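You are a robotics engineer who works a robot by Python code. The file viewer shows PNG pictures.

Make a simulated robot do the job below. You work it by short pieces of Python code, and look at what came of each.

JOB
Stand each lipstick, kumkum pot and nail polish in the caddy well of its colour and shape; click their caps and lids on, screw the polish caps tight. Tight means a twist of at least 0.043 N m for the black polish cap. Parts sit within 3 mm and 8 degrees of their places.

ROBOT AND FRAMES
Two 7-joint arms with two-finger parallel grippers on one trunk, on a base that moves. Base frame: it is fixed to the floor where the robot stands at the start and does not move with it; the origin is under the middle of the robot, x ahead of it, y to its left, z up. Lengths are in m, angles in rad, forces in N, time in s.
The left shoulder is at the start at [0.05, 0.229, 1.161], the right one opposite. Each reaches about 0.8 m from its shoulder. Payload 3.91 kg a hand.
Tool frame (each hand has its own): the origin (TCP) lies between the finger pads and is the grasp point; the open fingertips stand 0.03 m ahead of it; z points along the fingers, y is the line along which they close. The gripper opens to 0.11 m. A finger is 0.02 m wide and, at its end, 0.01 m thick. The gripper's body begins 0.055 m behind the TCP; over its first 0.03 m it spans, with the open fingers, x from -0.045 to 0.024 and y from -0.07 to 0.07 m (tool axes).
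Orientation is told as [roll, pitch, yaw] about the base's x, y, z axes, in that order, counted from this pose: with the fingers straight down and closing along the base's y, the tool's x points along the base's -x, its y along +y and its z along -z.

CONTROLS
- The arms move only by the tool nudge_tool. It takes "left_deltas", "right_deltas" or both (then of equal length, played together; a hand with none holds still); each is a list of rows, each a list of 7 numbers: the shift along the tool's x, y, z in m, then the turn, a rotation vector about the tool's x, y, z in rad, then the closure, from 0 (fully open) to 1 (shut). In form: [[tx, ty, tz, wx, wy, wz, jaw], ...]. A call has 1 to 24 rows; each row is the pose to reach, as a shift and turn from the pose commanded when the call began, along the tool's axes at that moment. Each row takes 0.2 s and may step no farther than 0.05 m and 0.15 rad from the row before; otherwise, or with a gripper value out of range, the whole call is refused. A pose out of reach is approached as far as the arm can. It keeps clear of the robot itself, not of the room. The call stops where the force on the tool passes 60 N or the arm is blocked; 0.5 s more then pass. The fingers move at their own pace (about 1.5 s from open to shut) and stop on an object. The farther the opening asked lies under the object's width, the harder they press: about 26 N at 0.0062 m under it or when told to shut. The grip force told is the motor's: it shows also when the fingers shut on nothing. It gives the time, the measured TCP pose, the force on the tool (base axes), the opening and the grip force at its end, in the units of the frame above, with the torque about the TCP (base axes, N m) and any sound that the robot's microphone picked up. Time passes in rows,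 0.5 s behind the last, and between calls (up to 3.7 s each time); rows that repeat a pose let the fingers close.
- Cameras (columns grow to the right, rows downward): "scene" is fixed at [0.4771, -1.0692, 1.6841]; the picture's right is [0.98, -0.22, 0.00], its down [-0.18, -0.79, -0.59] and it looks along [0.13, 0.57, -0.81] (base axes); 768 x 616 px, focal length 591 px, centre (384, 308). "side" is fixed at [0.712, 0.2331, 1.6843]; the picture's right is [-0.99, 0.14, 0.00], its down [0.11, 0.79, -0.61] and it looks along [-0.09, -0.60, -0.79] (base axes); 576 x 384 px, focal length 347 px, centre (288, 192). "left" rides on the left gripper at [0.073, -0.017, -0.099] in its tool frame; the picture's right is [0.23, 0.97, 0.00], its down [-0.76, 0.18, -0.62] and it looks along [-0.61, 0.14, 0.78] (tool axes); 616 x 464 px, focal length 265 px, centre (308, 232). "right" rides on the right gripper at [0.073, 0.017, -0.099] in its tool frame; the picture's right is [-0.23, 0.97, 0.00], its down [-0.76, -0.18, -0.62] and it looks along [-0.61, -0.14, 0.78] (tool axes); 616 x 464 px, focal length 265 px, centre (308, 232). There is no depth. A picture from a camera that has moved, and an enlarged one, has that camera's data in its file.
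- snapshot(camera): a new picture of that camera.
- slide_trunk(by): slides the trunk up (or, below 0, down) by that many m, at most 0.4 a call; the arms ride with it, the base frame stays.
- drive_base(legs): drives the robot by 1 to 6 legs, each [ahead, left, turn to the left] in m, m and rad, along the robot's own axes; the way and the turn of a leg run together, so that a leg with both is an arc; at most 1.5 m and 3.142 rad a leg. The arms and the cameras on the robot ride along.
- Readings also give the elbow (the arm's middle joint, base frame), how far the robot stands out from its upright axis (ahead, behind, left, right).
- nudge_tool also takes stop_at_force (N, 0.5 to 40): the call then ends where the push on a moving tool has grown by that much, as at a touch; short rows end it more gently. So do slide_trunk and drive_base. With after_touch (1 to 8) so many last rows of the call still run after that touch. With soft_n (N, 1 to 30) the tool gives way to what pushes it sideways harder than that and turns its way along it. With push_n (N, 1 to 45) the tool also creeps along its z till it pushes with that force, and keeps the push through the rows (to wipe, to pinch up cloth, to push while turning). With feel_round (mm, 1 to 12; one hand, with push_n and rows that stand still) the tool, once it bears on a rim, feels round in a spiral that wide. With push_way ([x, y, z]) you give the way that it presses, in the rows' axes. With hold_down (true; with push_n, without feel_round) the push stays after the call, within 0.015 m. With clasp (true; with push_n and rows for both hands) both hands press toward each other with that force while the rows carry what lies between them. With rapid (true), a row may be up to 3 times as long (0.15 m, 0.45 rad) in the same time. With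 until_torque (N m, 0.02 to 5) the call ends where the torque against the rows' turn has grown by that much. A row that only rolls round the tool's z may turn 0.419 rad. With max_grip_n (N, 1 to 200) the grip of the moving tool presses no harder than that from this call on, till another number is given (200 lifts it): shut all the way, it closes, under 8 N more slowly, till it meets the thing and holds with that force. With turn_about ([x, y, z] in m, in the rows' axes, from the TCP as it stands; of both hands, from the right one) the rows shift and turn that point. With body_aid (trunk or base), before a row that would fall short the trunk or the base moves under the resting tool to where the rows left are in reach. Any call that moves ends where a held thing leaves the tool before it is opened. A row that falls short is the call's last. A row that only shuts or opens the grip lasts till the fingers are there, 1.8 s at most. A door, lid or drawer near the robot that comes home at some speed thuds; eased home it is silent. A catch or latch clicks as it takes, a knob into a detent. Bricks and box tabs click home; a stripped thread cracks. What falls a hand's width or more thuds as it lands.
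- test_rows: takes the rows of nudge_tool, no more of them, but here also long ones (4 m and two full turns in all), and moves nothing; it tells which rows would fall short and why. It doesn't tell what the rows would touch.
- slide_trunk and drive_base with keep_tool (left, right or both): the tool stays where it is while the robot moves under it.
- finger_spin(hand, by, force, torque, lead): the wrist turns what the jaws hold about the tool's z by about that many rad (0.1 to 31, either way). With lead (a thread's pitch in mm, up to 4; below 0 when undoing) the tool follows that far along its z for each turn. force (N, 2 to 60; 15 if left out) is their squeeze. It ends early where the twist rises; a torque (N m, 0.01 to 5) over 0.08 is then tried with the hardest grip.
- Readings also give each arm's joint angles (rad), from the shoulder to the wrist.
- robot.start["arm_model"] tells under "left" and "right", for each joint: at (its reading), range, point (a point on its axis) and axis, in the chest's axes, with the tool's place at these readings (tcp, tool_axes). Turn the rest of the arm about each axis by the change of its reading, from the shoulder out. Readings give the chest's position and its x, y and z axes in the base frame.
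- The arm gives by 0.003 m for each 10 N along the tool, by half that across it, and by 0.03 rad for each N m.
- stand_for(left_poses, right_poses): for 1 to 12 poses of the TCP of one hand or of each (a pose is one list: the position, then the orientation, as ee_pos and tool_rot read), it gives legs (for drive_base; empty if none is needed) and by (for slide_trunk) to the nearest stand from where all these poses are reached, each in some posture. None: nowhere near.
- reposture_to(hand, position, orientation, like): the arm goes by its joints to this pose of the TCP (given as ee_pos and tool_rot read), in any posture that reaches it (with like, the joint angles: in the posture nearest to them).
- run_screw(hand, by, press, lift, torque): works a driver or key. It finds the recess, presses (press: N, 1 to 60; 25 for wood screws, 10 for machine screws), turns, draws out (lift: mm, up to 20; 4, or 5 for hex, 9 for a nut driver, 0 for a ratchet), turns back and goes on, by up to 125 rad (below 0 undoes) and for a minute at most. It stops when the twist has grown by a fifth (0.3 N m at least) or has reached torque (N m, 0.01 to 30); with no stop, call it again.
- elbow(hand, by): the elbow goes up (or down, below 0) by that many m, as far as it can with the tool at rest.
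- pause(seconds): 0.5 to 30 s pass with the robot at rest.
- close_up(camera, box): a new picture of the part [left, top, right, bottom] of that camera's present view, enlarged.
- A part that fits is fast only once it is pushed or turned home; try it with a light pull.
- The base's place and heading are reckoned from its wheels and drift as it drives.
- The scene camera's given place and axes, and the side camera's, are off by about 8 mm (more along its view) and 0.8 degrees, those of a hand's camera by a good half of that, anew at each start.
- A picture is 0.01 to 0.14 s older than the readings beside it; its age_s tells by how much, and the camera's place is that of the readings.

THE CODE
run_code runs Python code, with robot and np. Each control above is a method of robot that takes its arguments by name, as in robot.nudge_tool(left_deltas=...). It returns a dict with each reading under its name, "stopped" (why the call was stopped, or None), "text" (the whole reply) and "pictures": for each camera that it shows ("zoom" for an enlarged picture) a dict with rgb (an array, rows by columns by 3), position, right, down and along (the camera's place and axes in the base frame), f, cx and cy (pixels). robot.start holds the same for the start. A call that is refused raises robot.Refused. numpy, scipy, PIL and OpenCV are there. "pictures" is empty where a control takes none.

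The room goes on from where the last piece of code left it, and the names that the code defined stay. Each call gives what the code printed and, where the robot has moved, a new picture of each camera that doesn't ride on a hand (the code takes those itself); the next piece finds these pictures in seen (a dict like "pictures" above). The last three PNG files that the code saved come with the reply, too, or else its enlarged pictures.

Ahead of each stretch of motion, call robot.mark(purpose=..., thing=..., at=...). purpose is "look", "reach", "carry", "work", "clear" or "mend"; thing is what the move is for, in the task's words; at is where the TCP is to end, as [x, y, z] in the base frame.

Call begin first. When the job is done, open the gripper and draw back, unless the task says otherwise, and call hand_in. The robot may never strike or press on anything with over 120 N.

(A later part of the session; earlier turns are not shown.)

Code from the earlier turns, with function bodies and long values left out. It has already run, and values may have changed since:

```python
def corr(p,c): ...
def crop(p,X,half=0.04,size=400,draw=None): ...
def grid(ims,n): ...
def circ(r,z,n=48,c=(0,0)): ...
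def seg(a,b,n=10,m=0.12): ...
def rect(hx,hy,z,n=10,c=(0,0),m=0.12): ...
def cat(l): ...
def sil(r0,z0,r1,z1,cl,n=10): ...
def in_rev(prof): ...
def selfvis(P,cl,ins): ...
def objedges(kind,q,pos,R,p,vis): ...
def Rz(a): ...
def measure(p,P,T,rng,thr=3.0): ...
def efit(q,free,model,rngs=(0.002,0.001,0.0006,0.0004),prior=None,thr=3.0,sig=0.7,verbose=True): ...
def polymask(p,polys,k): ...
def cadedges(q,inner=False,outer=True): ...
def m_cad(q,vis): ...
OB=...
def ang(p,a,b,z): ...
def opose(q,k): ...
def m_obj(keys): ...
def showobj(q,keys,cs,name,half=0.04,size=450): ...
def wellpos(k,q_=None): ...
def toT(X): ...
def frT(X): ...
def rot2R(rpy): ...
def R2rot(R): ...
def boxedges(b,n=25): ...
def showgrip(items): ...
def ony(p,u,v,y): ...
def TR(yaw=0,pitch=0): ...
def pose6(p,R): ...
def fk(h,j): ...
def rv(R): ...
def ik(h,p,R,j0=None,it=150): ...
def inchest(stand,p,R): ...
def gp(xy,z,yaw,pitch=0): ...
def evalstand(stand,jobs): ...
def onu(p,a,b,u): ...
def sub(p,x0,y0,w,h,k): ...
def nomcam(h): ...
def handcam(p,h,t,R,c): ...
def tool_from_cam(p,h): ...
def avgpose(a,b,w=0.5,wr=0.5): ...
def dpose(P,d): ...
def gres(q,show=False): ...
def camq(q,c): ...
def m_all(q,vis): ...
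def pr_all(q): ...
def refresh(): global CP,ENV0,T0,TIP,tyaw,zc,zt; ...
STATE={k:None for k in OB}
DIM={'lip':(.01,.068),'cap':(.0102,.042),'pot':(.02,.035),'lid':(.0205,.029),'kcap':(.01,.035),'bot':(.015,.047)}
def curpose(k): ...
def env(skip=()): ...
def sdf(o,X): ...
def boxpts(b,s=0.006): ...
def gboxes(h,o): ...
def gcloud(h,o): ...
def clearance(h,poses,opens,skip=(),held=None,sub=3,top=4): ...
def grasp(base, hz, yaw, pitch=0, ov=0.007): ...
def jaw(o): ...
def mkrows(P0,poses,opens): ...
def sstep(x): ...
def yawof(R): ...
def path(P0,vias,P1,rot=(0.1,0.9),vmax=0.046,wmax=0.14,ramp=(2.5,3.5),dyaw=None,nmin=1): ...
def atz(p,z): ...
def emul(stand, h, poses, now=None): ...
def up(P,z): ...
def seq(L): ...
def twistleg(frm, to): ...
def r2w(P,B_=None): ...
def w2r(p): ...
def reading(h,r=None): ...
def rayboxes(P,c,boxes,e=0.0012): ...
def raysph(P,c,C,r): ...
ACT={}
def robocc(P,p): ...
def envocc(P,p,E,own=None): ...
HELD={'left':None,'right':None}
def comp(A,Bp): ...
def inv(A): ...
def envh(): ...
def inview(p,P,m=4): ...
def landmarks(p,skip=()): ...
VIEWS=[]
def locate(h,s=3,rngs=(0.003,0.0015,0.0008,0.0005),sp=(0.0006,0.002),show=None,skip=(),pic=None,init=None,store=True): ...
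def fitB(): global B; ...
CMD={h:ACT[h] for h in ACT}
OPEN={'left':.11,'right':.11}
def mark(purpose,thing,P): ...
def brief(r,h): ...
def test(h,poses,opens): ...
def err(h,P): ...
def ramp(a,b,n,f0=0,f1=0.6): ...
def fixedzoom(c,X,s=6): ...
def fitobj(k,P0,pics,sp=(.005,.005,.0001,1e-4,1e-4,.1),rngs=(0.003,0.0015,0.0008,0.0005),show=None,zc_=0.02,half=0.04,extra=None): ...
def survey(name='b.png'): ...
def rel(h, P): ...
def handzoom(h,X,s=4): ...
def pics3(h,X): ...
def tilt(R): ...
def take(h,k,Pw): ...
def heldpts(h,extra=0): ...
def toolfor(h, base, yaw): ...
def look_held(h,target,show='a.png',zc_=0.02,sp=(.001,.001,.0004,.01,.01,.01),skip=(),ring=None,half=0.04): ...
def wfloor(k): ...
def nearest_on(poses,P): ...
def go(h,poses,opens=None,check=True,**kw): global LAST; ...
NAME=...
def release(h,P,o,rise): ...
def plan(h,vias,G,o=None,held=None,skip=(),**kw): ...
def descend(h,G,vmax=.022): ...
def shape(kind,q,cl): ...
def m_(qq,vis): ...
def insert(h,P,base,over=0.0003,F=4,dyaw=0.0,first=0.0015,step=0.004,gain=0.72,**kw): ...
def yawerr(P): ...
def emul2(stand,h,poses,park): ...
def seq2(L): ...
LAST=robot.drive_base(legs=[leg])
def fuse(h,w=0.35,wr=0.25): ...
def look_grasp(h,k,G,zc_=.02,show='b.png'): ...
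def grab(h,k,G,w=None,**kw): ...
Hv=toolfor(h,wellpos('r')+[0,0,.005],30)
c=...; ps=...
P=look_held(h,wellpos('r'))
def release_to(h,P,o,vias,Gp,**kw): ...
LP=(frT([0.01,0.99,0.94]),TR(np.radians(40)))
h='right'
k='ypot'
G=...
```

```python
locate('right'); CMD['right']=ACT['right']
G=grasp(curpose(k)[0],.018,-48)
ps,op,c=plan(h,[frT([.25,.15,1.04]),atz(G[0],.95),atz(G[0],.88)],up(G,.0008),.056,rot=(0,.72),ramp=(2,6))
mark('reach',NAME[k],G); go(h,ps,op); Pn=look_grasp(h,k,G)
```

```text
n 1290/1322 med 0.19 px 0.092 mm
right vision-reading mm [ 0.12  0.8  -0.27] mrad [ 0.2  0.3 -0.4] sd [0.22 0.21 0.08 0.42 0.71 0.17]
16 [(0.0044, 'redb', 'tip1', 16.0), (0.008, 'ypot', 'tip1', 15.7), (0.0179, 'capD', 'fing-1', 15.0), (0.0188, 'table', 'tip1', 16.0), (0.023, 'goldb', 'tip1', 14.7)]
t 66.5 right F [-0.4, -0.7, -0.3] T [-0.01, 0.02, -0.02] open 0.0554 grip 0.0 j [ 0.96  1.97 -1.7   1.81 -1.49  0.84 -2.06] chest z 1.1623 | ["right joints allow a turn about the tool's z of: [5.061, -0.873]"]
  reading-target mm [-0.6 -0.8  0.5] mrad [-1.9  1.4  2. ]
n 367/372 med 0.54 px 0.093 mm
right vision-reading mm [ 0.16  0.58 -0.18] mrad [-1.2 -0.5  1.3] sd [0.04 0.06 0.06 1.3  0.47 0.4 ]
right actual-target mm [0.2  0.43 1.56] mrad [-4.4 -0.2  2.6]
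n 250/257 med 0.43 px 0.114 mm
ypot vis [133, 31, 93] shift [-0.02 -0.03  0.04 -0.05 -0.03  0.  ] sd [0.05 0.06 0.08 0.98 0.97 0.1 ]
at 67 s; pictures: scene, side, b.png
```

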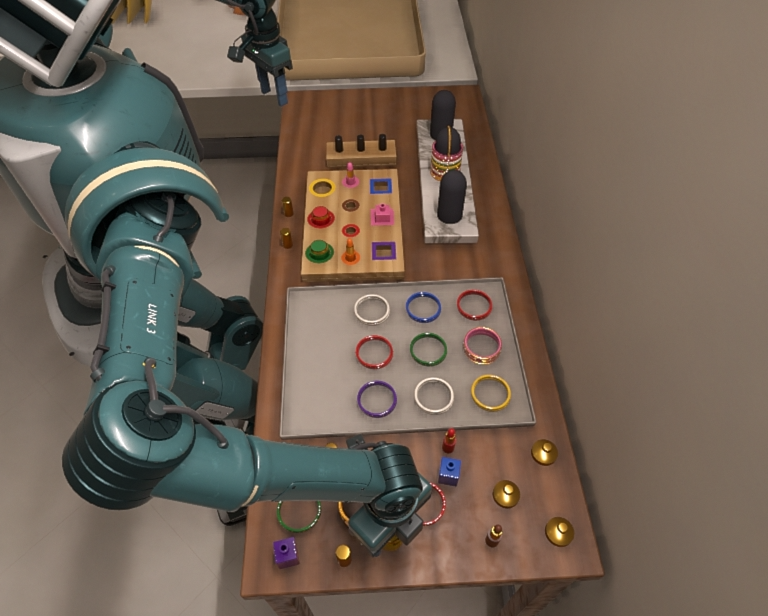

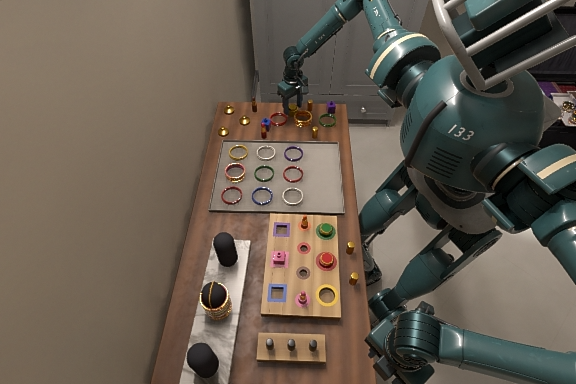

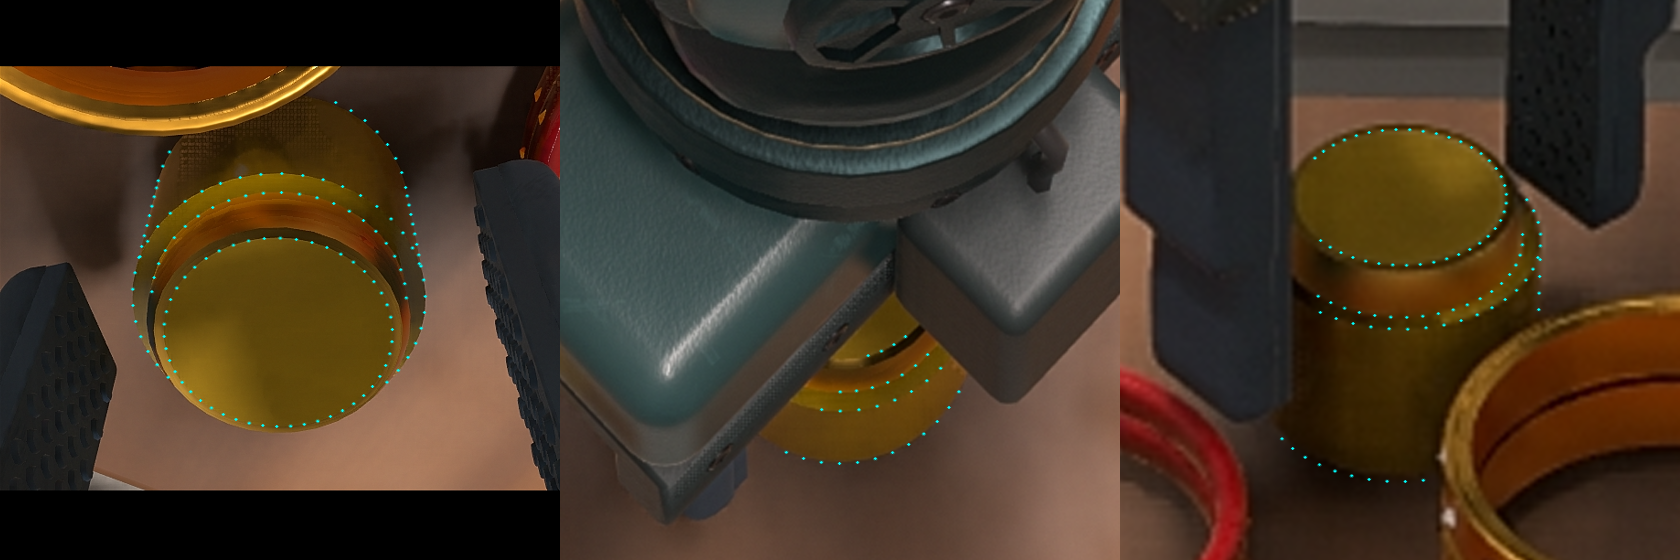

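```python
def carry(h,w,yaw,vias=(),zl=.95,hover=.005,base=None,minc=.012,held=None,rot=(.15,.85),ramp_=(3,5),n0=1,**kw):
    k=HELD[h][0]; top=wellpos(w) if base is None else base
    Hv=toolfor(h,top+[0,0,hover],yaw); z0=CMD[h][0][2]
    ps,op,c=plan(h,[atz(CMD[h][0],z0+.04),atz(CMD[h][0],max(z0+.075,zl-.025))]+list(vias)+[atz(Hv[0],zl),atz(Hv[0],Hv[0][2]+.025)],Hv,held=heldpts(h) if held is None else held,skip=('table',),rot=rot,ramp=ramp_,vmax=.048,**kw)
    assert c[0][0]>.003 and c[n0][0]>minc and len(ps)<=24
    mark('carry',NAME[k],toolfor(h,wfloor(w),yaw) if base is None else Hv); go(h,ps)
fuse(h); grab(h,k,G)
carry(h,'y',-30,[frT([.25,.22,.95]),frT([.22,.5,.95]),frT([.125,.74,.945])],zl=.92,n0=3); P=look_held(h,wellpos('y'))
```

```text
t 67.6 right F [-0.1, 0.1, 0.9] T [-0.02, 0.02, 0.01] open 0.0388 grip 25.9 j [ 0.96  1.96 -1.7   1.81 -1.49  0.84 -2.06] chest z 1.1623 | ["right joints allow a turn about the tool's z of: [5.061, -0.873]"]
  reading-target mm [-0.5 -0.8  0.5] mrad [-1.9  3.1  1.3]
23 [(0.005, 'caddy', 'held', 23.0), (0.0061, 'redb', 'tip1', 0.0), (0.0062, 'goldb', 'held', 0.0), (0.0255, 'capD', 'fing-1', 0.0), (0.0268, 'lp', 'fing1', 23.0)]
t 72.5 right F [-0.2, 0.3, 0.4] T [0.02, 0.03, -0.01] open 0.0388 grip 25.5 j [ 1.24 -0.12 -1.53  1.29 -1.91  1.56 -0.76] chest z 1.1628 | ["right joints allow a turn about the tool's z of: [4.189, -2.269]"]
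  reading-target mm [-0.5 -0.8 -0.5] mrad [-1.4 -0.1 -3.2]
n 474/482 med 0.33 px 0.071 mm
right vision-reading mm [ 0.02 -0.74  0.34] mrad [0.  0.6 0.9] sd [0.07 0.06 0.06 0.61 0.84 0.32]
n 139/142 med 0.35 px 0.044 mm
ypot vis [122, 0, 20] shift [ 0.32 -0.28  0.08 -7.61 -3.38  0.  ] sd [0.07 0.11 0.2  4.2  3.89 0.1 ]
in hand [-0.0004 -0.0001  0.0452] base-target mm [-0.04 -1.57  6.32] tilt [-8.4 -2.3]
right actual-target mm [-0.38 -1.1   1.24] mrad [-0.7  1.1 -3.2]
at 73 s; pictures: scene, side, a.png
```

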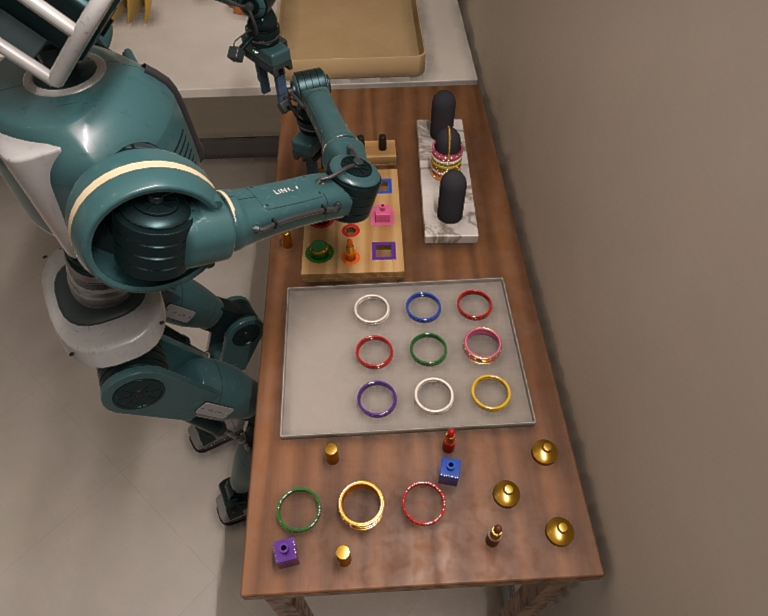

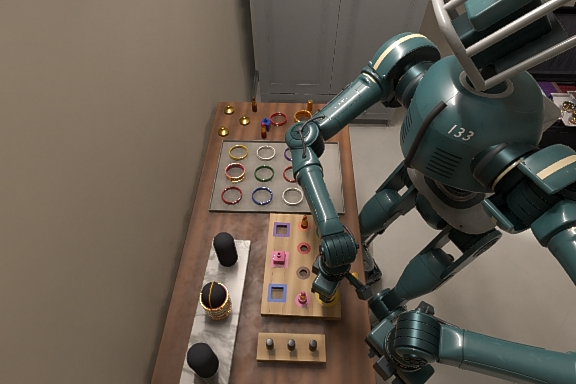

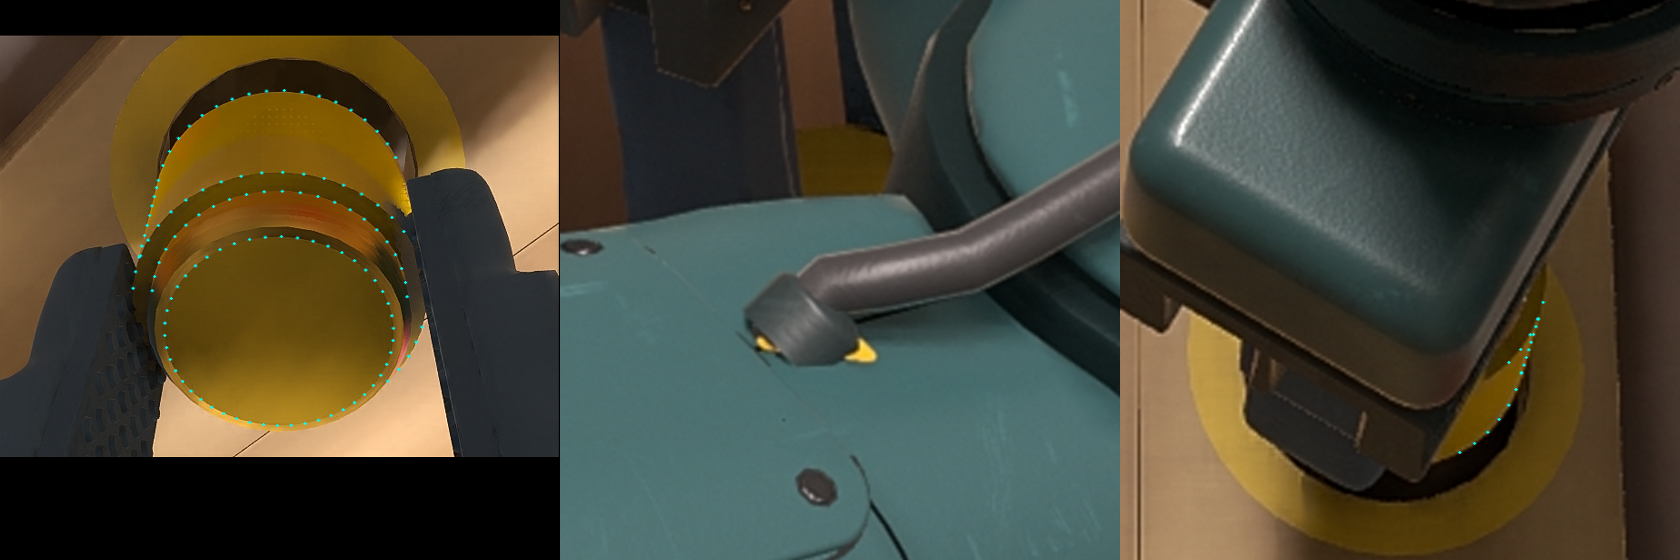

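```python
fuse(h); r=insert(h,P,wfloor('y'),over=0.0002,gain=.85); P=look_held(h,wellpos('y'))
```

```text
t 74.2 right F [0.6, -0.2, 1.1] T [0.02, -0.02, -0.02] open 0.0388 grip 25.7 j [ 1.21 -0.13 -1.56  1.25 -1.93  1.52 -0.77] chest z 1.1628 | ["right joints allow a turn about the tool's z of: [4.189, -2.269]"]
  reading-target mm [0.7 0.2 0.7] mrad [-1.2 -0.4 -2.4]
n 316/322 med 0.31 px 0.062 mm
right vision-reading mm [-0.8  -0.88 -0.17] mrad [ 0.7  1.  -0.4] sd [0.07 0.07 0.06 0.78 0.98 0.43]
n 106/107 med 0.20 px 0.026 mm
ypot vis [100, 0, 7] shift [-0.08  0.11  0.12  2.28  1.99 -0.  ] sd [0.11 0.17 0.22 7.1  6.22 0.1 ]
in hand [-0.0003 -0.      0.0451] base-target mm [  0.12  -0.28 -14.69] tilt [-6.   0.1]
right actual-target mm [ 0.01 -1.    1.1 ] mrad [-0.5  1.3 -2.6]
at 74 s; pictures: scene, side, a.png
```

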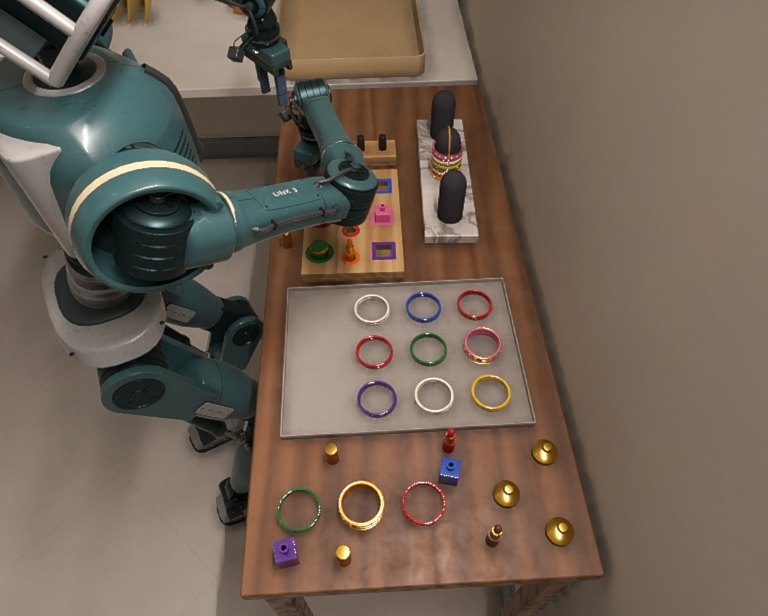

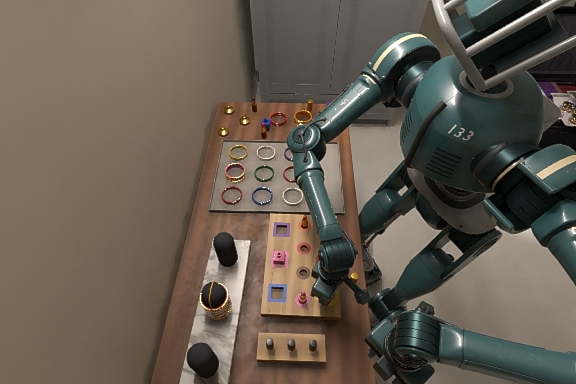

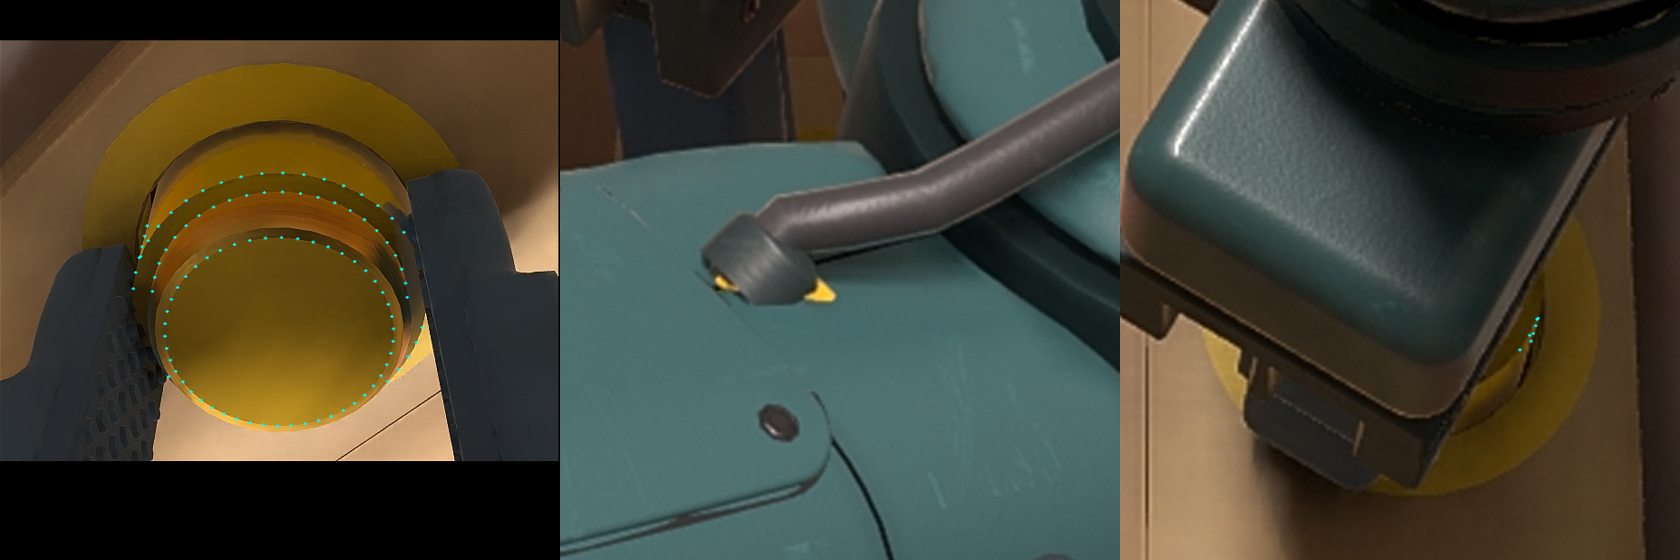

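```python
def seated(P,w): return (atz(P[0],wfloor(w)[2]),Rz(np.arctan2(P[1][1,0],P[1][0,0])) if w in('pur','pink','blue') else np.eye(3))
def reach(h,k,G,o,vias=(),zl=.93,rot=(.05,.72),ramp_=(2,6),minc=.003,zv=.06,**kw):
    ps,op,c=plan(h,[CMD[h][0]+[0,0,.025]]+list(vias)+[atz(G[0],zl),atz(G[0],G[0][2]+zv)],G,o,rot=rot,ramp=ramp_,vmax=.048,**kw)
    assert c[0][0]>minc and len(ps)<=24
    mark('reach',NAME[k],G); go(h,ps,op)
fuse(h); fitB()
release(h,seated(P,'y'),.052,.045)
k='lr'; G=grasp(curpose(k)[0],.0175,-75)
reach(h,k,G,.038,[frT([.14,.70,.935]),frT([.26,.42,.945])],zl=.935); Pn=look_grasp(h,k,G,.03)
```

```text
t 75.8 right F [-0.2, 0.1, -0.9] T [-0.02, 0.02, -0.02] open 0.0526 grip 0.0 j [ 1.26 -0.12 -1.48  1.31 -1.9   1.61 -0.75] chest z 1.1632 | ["right joints allow a turn about the tool's z of: [4.014, -2.269]"]
  reading-target mm [ 0.8 -1.2 -0.1] mrad [ 1.   1.8 -4.4]
20 [(0.009, 'lr', 'tip1', 20.0), (0.0123, 'blue', 'fing-1', 20.0), (0.0125, 'tray', 'tip1', 20.0), (0.0175, 'table', 'tip1', 20.0), (0.0246, 'lp', 'tip1', 1.3)]
t 80.1 right F [-0.1, 0.2, 0.4] T [0.0, 0.01, 0.02] open 0.0377 grip 0.0 j [ 0.88  1.58 -1.36  1.73 -1.64  1.1  -1.21] chest z 1.1632 | ["right joints allow a turn about the tool's z of: [4.189, -1.745]"]
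  reading-target mm [ 0.9  0.  -1.8] mrad [ 4.8  3.8 -2.4]
n 279/285 med 0.39 px 0.075 mm
right vision-reading mm [0.28 1.37 0.36] mrad [-0.7 -1.3  0.9] sd [0.05 0.06 0.09 1.29 0.41 0.39]
right actual-target mm [ 1.49  1.21 -1.26] mrad [5.2 0.9 1.3]
n 247/260 med 0.39 px 0.106 mm
lr vis [110, 37, 113] shift [-0.02 -0.05  0.    0.04 -0.07 -0.  ] sd [0.04 0.08 0.09 0.97 0.94 0.1 ]
at 80 s; pictures: scene, side, b.png
```

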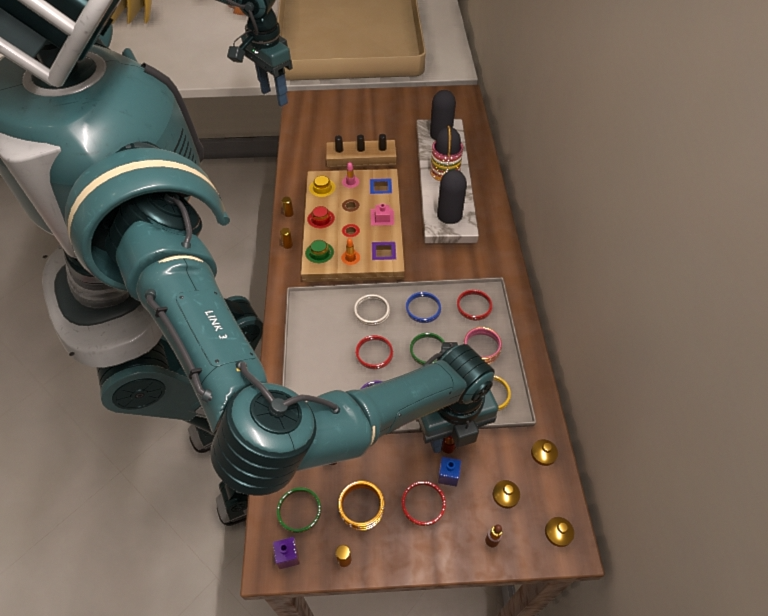

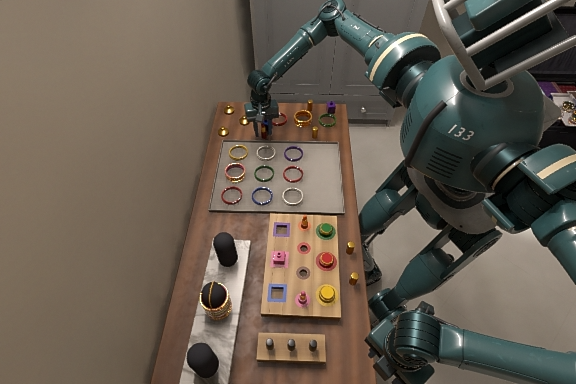

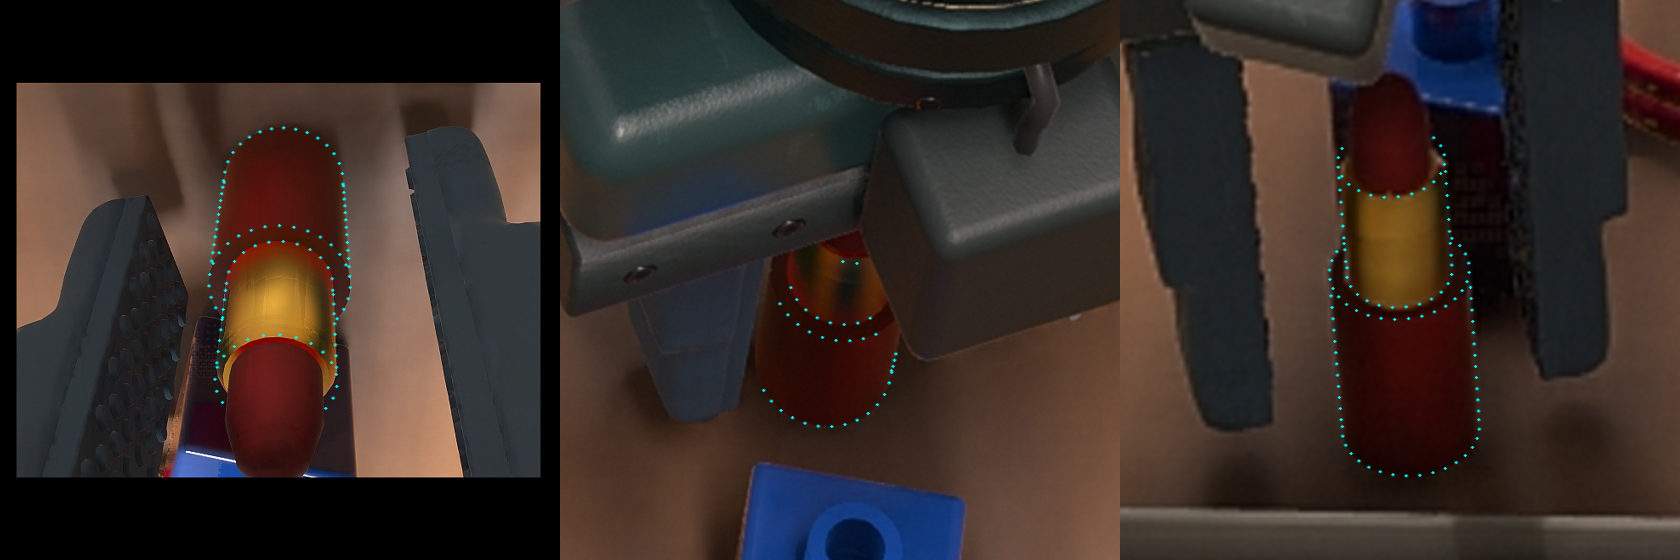

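```python
fuse(h); grab(h,k,G)
carry(h,'lr',-70,[frT([.28,.40,.95]),frT([.22,.60,.95])],zl=.935,n0=2); P=look_held(h,wellpos('lr'),zc_=.025,sp=(.001,.001,.0006,.02,.02,.01))
```

```text
t 80.8 right F [-0.7, -0.1, -0.1] T [-0.01, 0.02, 0.0] open 0.0186 grip 26.6 j [ 0.88  1.58 -1.36  1.74 -1.64  1.1  -1.21] chest z 1.1631 | ["right joints allow a turn about the tool's z of: [4.189, -1.745]"]
  reading-target mm [ 0.4 -1.2 -1.5] mrad [ 3.5  3.6 -2.8]
18 [(0.005, 'caddy', 'held', 18.0), (0.0117, 'blue', 'fing-1', 0.0), (0.0156, 'tray', 'tip1', 0.0), (0.0322, 'pink', 'fing1', 18.0), (0.0324, 'rpot', 'tip-1', 18.0)]
t 84.7 right F [0.2, -0.1, -0.3] T [0.0, -0.01, 0.02] open 0.0186 grip 25.8 j [ 1.15  0.35 -1.45  1.75 -1.96  1.6  -0.1 ] chest z 1.1631 | ["right joints allow a turn about the tool's z of: [3.316, -2.967]"]
  reading-target mm [-0.2 -1.4 -1.2] mrad [4.7 1.7 0.3]
n 536/538 med 0.36 px 0.061 mm
right vision-reading mm [-0.17  0.47 -0.27] mrad [-1.5 -1.6 -1.7] sd [0.05 0.05 0.06 0.93 0.75 0.33]
n 57/59 med 0.29 px 0.040 mm
lr vis [59, 0, 0] shift [-0.11  0.38 -0.02  2.17 -3.53 -0.  ] sd [0.09 0.29 0.53 5.65 4.07 0.1 ]
in hand [0.     0.0001 0.0444] base-target mm [-0.22  0.25  4.21] tilt [ 4.5 -2.7]
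right actual-target mm [-0.17 -0.28 -0.78] mrad [ 2.3  0.8 -0.6]
at 85 s; pictures: scene, side, a.png
```

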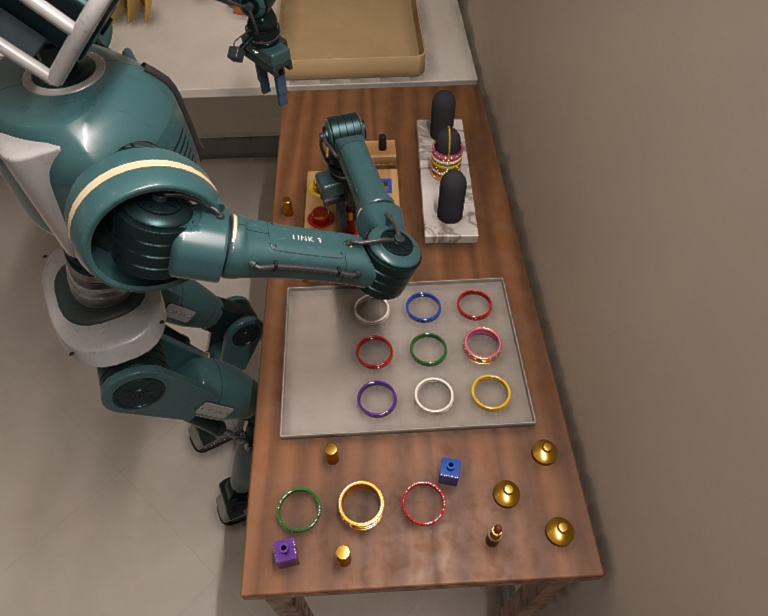

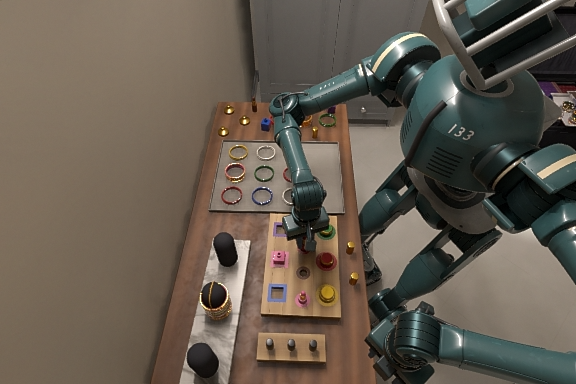

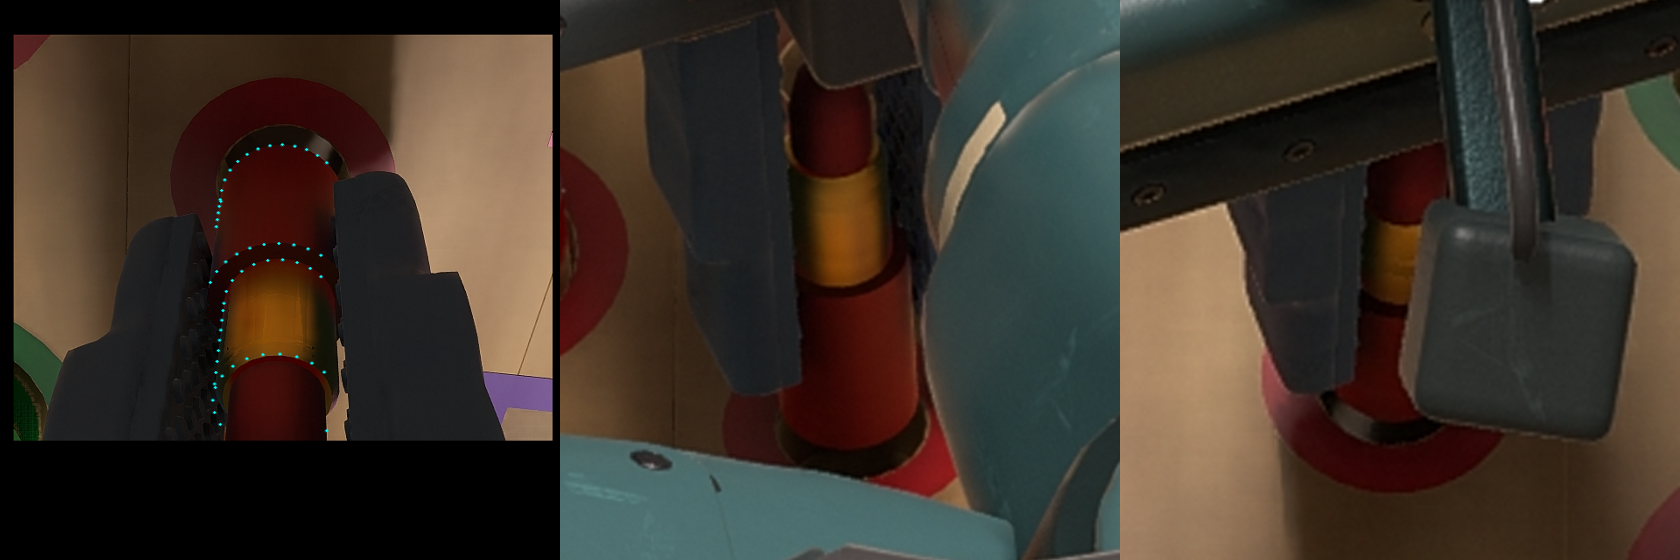

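```python
AF=1.0
def robocc(P,p):
    c=p['position']; hit=np.zeros(len(P),bool)
    for h in('left','right'):
        t,R=ACT[h]; Pl=(P-t)@R; cl=R.T@(c-t); own=p.get('cam')==h
        hit|=rayboxes(Pl,cl,gboxes(h,LAST[h+'_opening']).values(),0.0002 if own else 0.0006)
        if not own:
            n=nomcam(h); hit|=raysph(Pl,cl,n['position']-n['along']*.02+[-.003,0,-.003],.019)|raysph(Pl,cl,[[0,0,-.12],[0,0,-.15]],.039)|raysph(Pl,cl,[0,0,-.19],.048)
            hit|=raysph(Pl,cl,seg((.03,n['position'][1]*.4,-.14),(.08,n['position'][1],-.117),6,0)[0],.008)
            el=r2w((np.array(LAST[h+'_elbow']),np.eye(3)))[0]; sh=r2w((np.array(LAST['chest position'])+np.array(LAST['chest axes']).T@[.05,.229*(1 if h=='left' else -1),0],np.eye(3)))[0]
            hit|=raysph(P,c,seg(t-R[:,2]*.19,el,15,0)[0],.036*AF)|raysph(P,c,seg(el,sh,12,0)[0],.046*AF)
    return hit
P=look_held(h,wellpos('lr'),zc_=.025,sp=(.001,.001,.0006,.02,.02,.01),show='b.png'); VIEWS.pop()
assert np.linalg.norm((P[0]-wellpos('lr'))[:2])<.001
r=insert(h,P,wfloor('lr'),over=0.0002); P=look_held(h,wellpos('lr'),zc_=.025)
```

```text
n 551/553 med 0.36 px 0.060 mm
right vision-reading mm [-0.17  0.46 -0.27] mrad [-1.4 -1.5 -1.7] sd [0.05 0.05 0.05 0.91 0.74 0.33]
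n 68/72 med 0.37 px 0.058 mm
lr vis [66, 0, 6] shift [ 0.03  0.01  0.02  0.72 -0.    0.  ] sd [0.09 0.29 0.52 5.51 3.83 0.1 ]
in hand [0.0001 0.0001 0.0443] base-target mm [-0.2   0.28  4.22] tilt [ 5.3 -2.7]
right actual-target mm [-0.17 -0.29 -0.78] mrad [ 2.4  0.9 -0.7]
t 86.5 right F [-0.1, -0.1, -0.4] T [0.0, -0.01, 0.0] open 0.0186 grip 26.2 j [ 1.12  0.35 -1.47  1.73 -1.99  1.57 -0.12] chest z 1.1631 | ["right joints allow a turn about the tool's z of: [3.491, -2.967]"]
  reading-target mm [ 0.6 -1.7 -1.7] mrad [ 4.7  1.7 -0.7]
n 530/533 med 0.35 px 0.053 mm
right vision-reading mm [-0.58 -0.    0.32] mrad [-0.9 -0.8 -0.6] sd [0.04 0.03 0.05 0.83 0.71 0.33]
n 47/50 med 0.44 px 0.051 mm
lr vis [47, 0, 3] shift [ 0.06  0.14  0.06  6.05 -1.8   0.  ] sd [0.13 0.26 0.37 7.99 6.21 0.1 ]
in hand [0.0003 0.0002 0.0443] base-target mm [ -0.05  -0.26 -14.33] tilt [11.1 -4.2]
right actual-target mm [-0.26 -0.91 -0.08] mrad [ 2.1  1.1 -1.1]
at 86 s; pictures: scene, side, b.png, a.png
```

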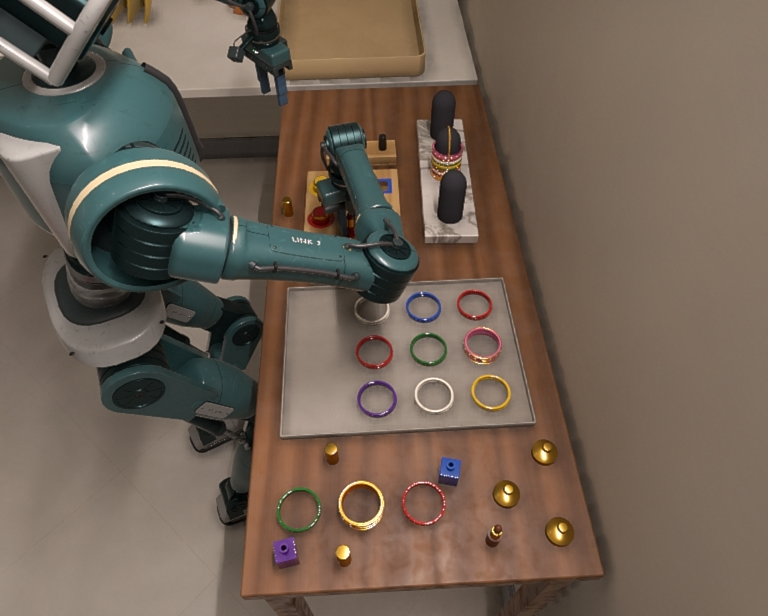

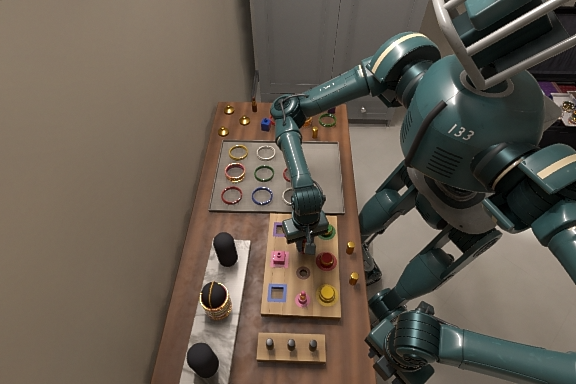

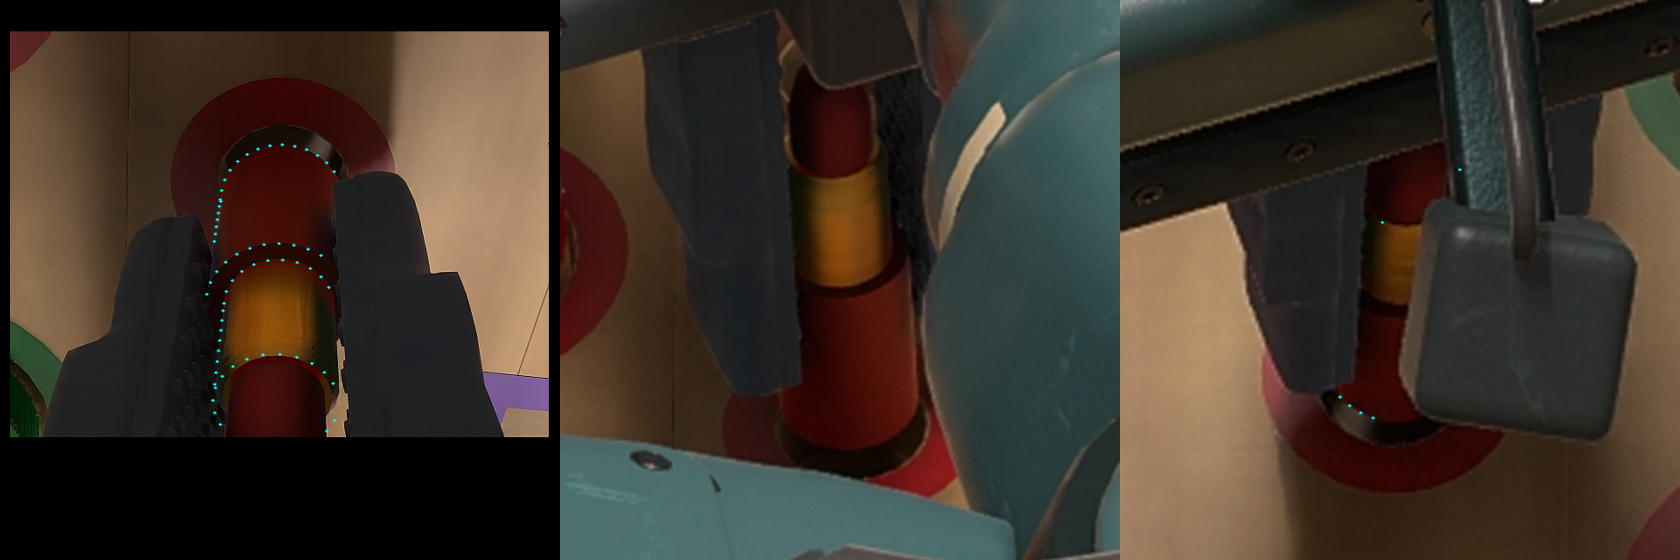

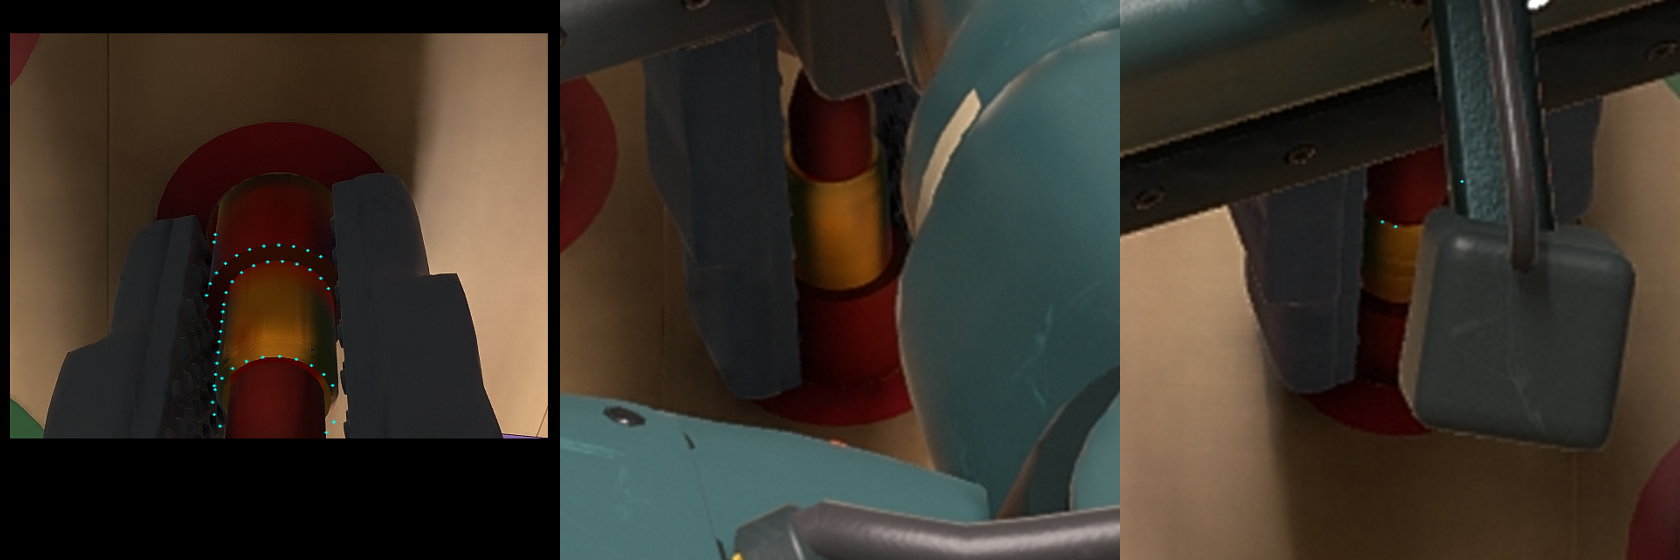

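```python
release(h,seated(P,'lr'),.036,.062)
k='lb'; G=grasp(curpose(k)[0],.0178,-65)
reach(h,k,G,None,[frT([.22,.56,.945]),frT([.33,.22,.945])],zl=.935); Pn=look_grasp(h,k,G,.03)
```

```text
t 88.2 right F [-0.3, 0.2, 0.6] T [-0.02, -0.01, 0.02] open 0.0355 grip 0.1 j [ 1.22  0.35 -1.4   1.79 -1.88  1.68 -0.08] chest z 1.1631 | ["right joints allow a turn about the tool's z of: [3.142, -2.967]"]
  reading-target mm [ 0.9 -1.2 -1.5] mrad [ 4.7  1.7 -0.7]
20 [(0.008, 'lb', 'tip1', 20.0), (0.0142, 'lr', 'tip-1', 0.0), (0.0178, 'table', 'tip1', 20.0), (0.0234, 'lid2', 'fing1', 20.0), (0.042, 'lo', 'tip-1', 1.7)]
t 92.5 right F [0.1, 0.9, 0.0] T [0.01, 0.02, 0.01] open 0.0355 grip 0.1 j [ 0.94  1.56 -1.45  1.19 -1.38  1.1  -1.96] chest z 1.163 | ["right joints allow a turn about the tool's z of: [4.887, -1.047]"]
  reading-target mm [ 1.4  0.1 -0.2] mrad [-2.3 -2.3 -2. ]
n 298/317 med 0.37 px 0.059 mm
right vision-reading mm [-0.5   1.15  0.39] mrad [-0.  -0.1 -0.9] sd [0.05 0.08 0.14 1.45 1.23 0.66]
right actual-target mm [0.85 1.31 0.39] mrad [-2.5 -2.4 -0.9]
n 213/228 med 0.36 px 0.112 mm
lb vis [109, 7, 112] shift [ 0.   -0.   -0.   -0.   -0.06 -0.  ] sd [0.04 0.09 0.09 0.98 0.95 0.1 ]
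at 93 s; pictures: scene, side, b.png
```

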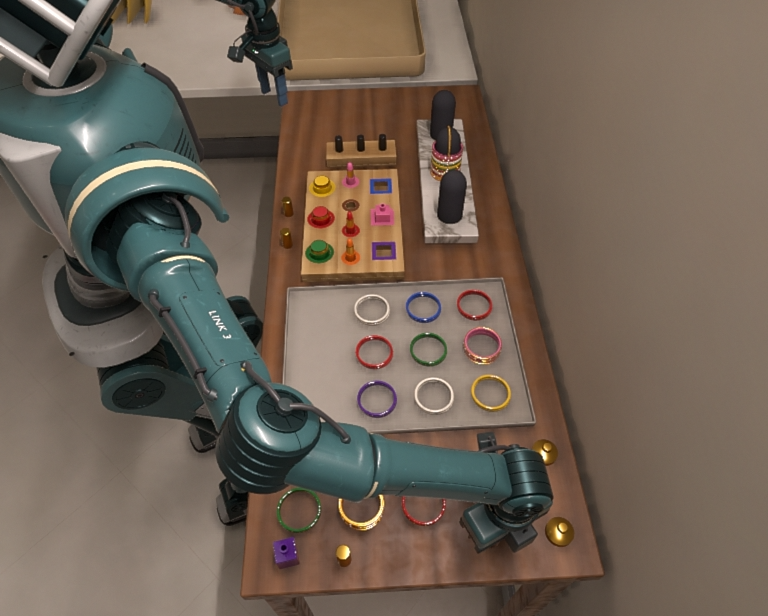

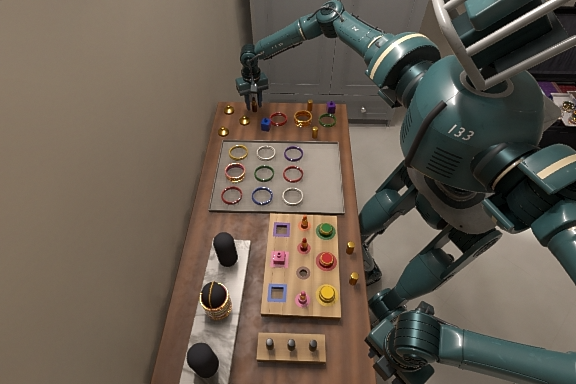

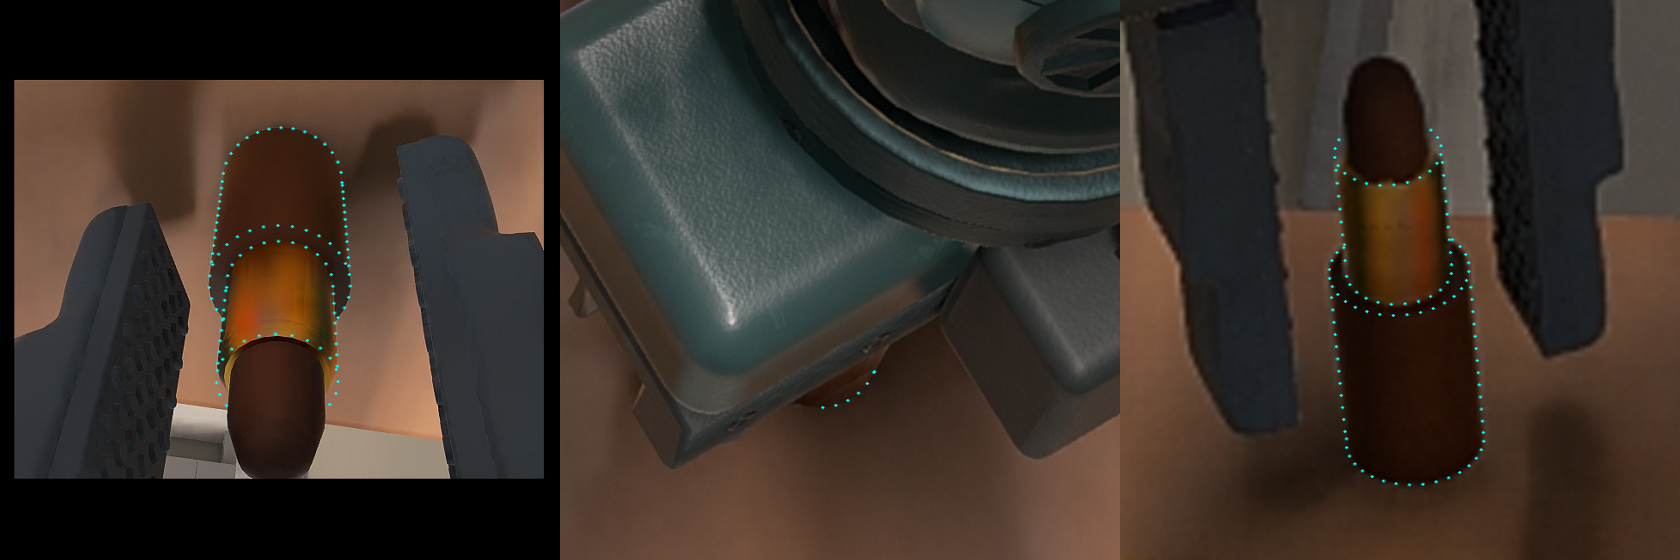

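```python
grab(h,k,G)
carry(h,'lb',-55,[frT([.33,.27,.95]),frT([.225,.66,.96])],zl=.945,n0=1); P=look_held(h,wellpos('lb'),zc_=.025,sp=(.001,.001,.0005,.02,.02,.01))
```

```text
t 93.2 right F [0.0, -0.4, 1.5] T [-0.01, -0.01, -0.02] open 0.0188 grip 25.7 j [ 0.94  1.56 -1.45  1.19 -1.38  1.1  -1.97] chest z 1.163 | ["right joints allow a turn about the tool's z of: [4.887, -0.873]"]
  reading-target mm [ 0.7 -0.8 -0.1] mrad [-2.3 -2.3 -2. ]
23 [(0.005, 'caddy', 'held', 23.0), (0.0294, 'lid2', 'fing1', 0.0), (0.0317, 'rpot', 'tip-1', 23.0), (0.0386, 'pink', 'tip1', 21.7), (0.0414, 'lp', 'fing1', 22.3)]
t 98.1 right F [0.5, 0.4, -0.7] T [-0.01, 0.01, -0.02] open 0.0188 grip 25.8 j [ 1.21  0.11 -1.47  1.45 -1.94  1.58 -0.41] chest z 1.1633 | ["right joints allow a turn about the tool's z of: [3.84, -2.618]"]
  reading-target mm [-0.6  0.1 -1.3] mrad [ 2.5  0.  -1.5]
n 690/695 med 0.33 px 0.060 mm
right vision-reading mm [-0.16 -0.    0.31] mrad [ 0.7 -0.8 -1.1] sd [0.05 0.04 0.06 0.67 0.64 0.25]
n 114/117 med 0.37 px 0.083 mm
lb vis [70, 0, 47] shift [-0.07 -0.32  0.18  5.21  0.01  0.  ] sd [0.06 0.24 0.42 5.47 3.88 0.1 ]
in hand [-0.0002 -0.0001  0.0447] base-target mm [-0.34  0.24  4.46] tilt [ 6.9 -1.7]
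right actual-target mm [-0.34  0.36 -0.72] mrad [ 1.6 -1.7 -0.6]
at 98 s; pictures: scene, side, a.png
```

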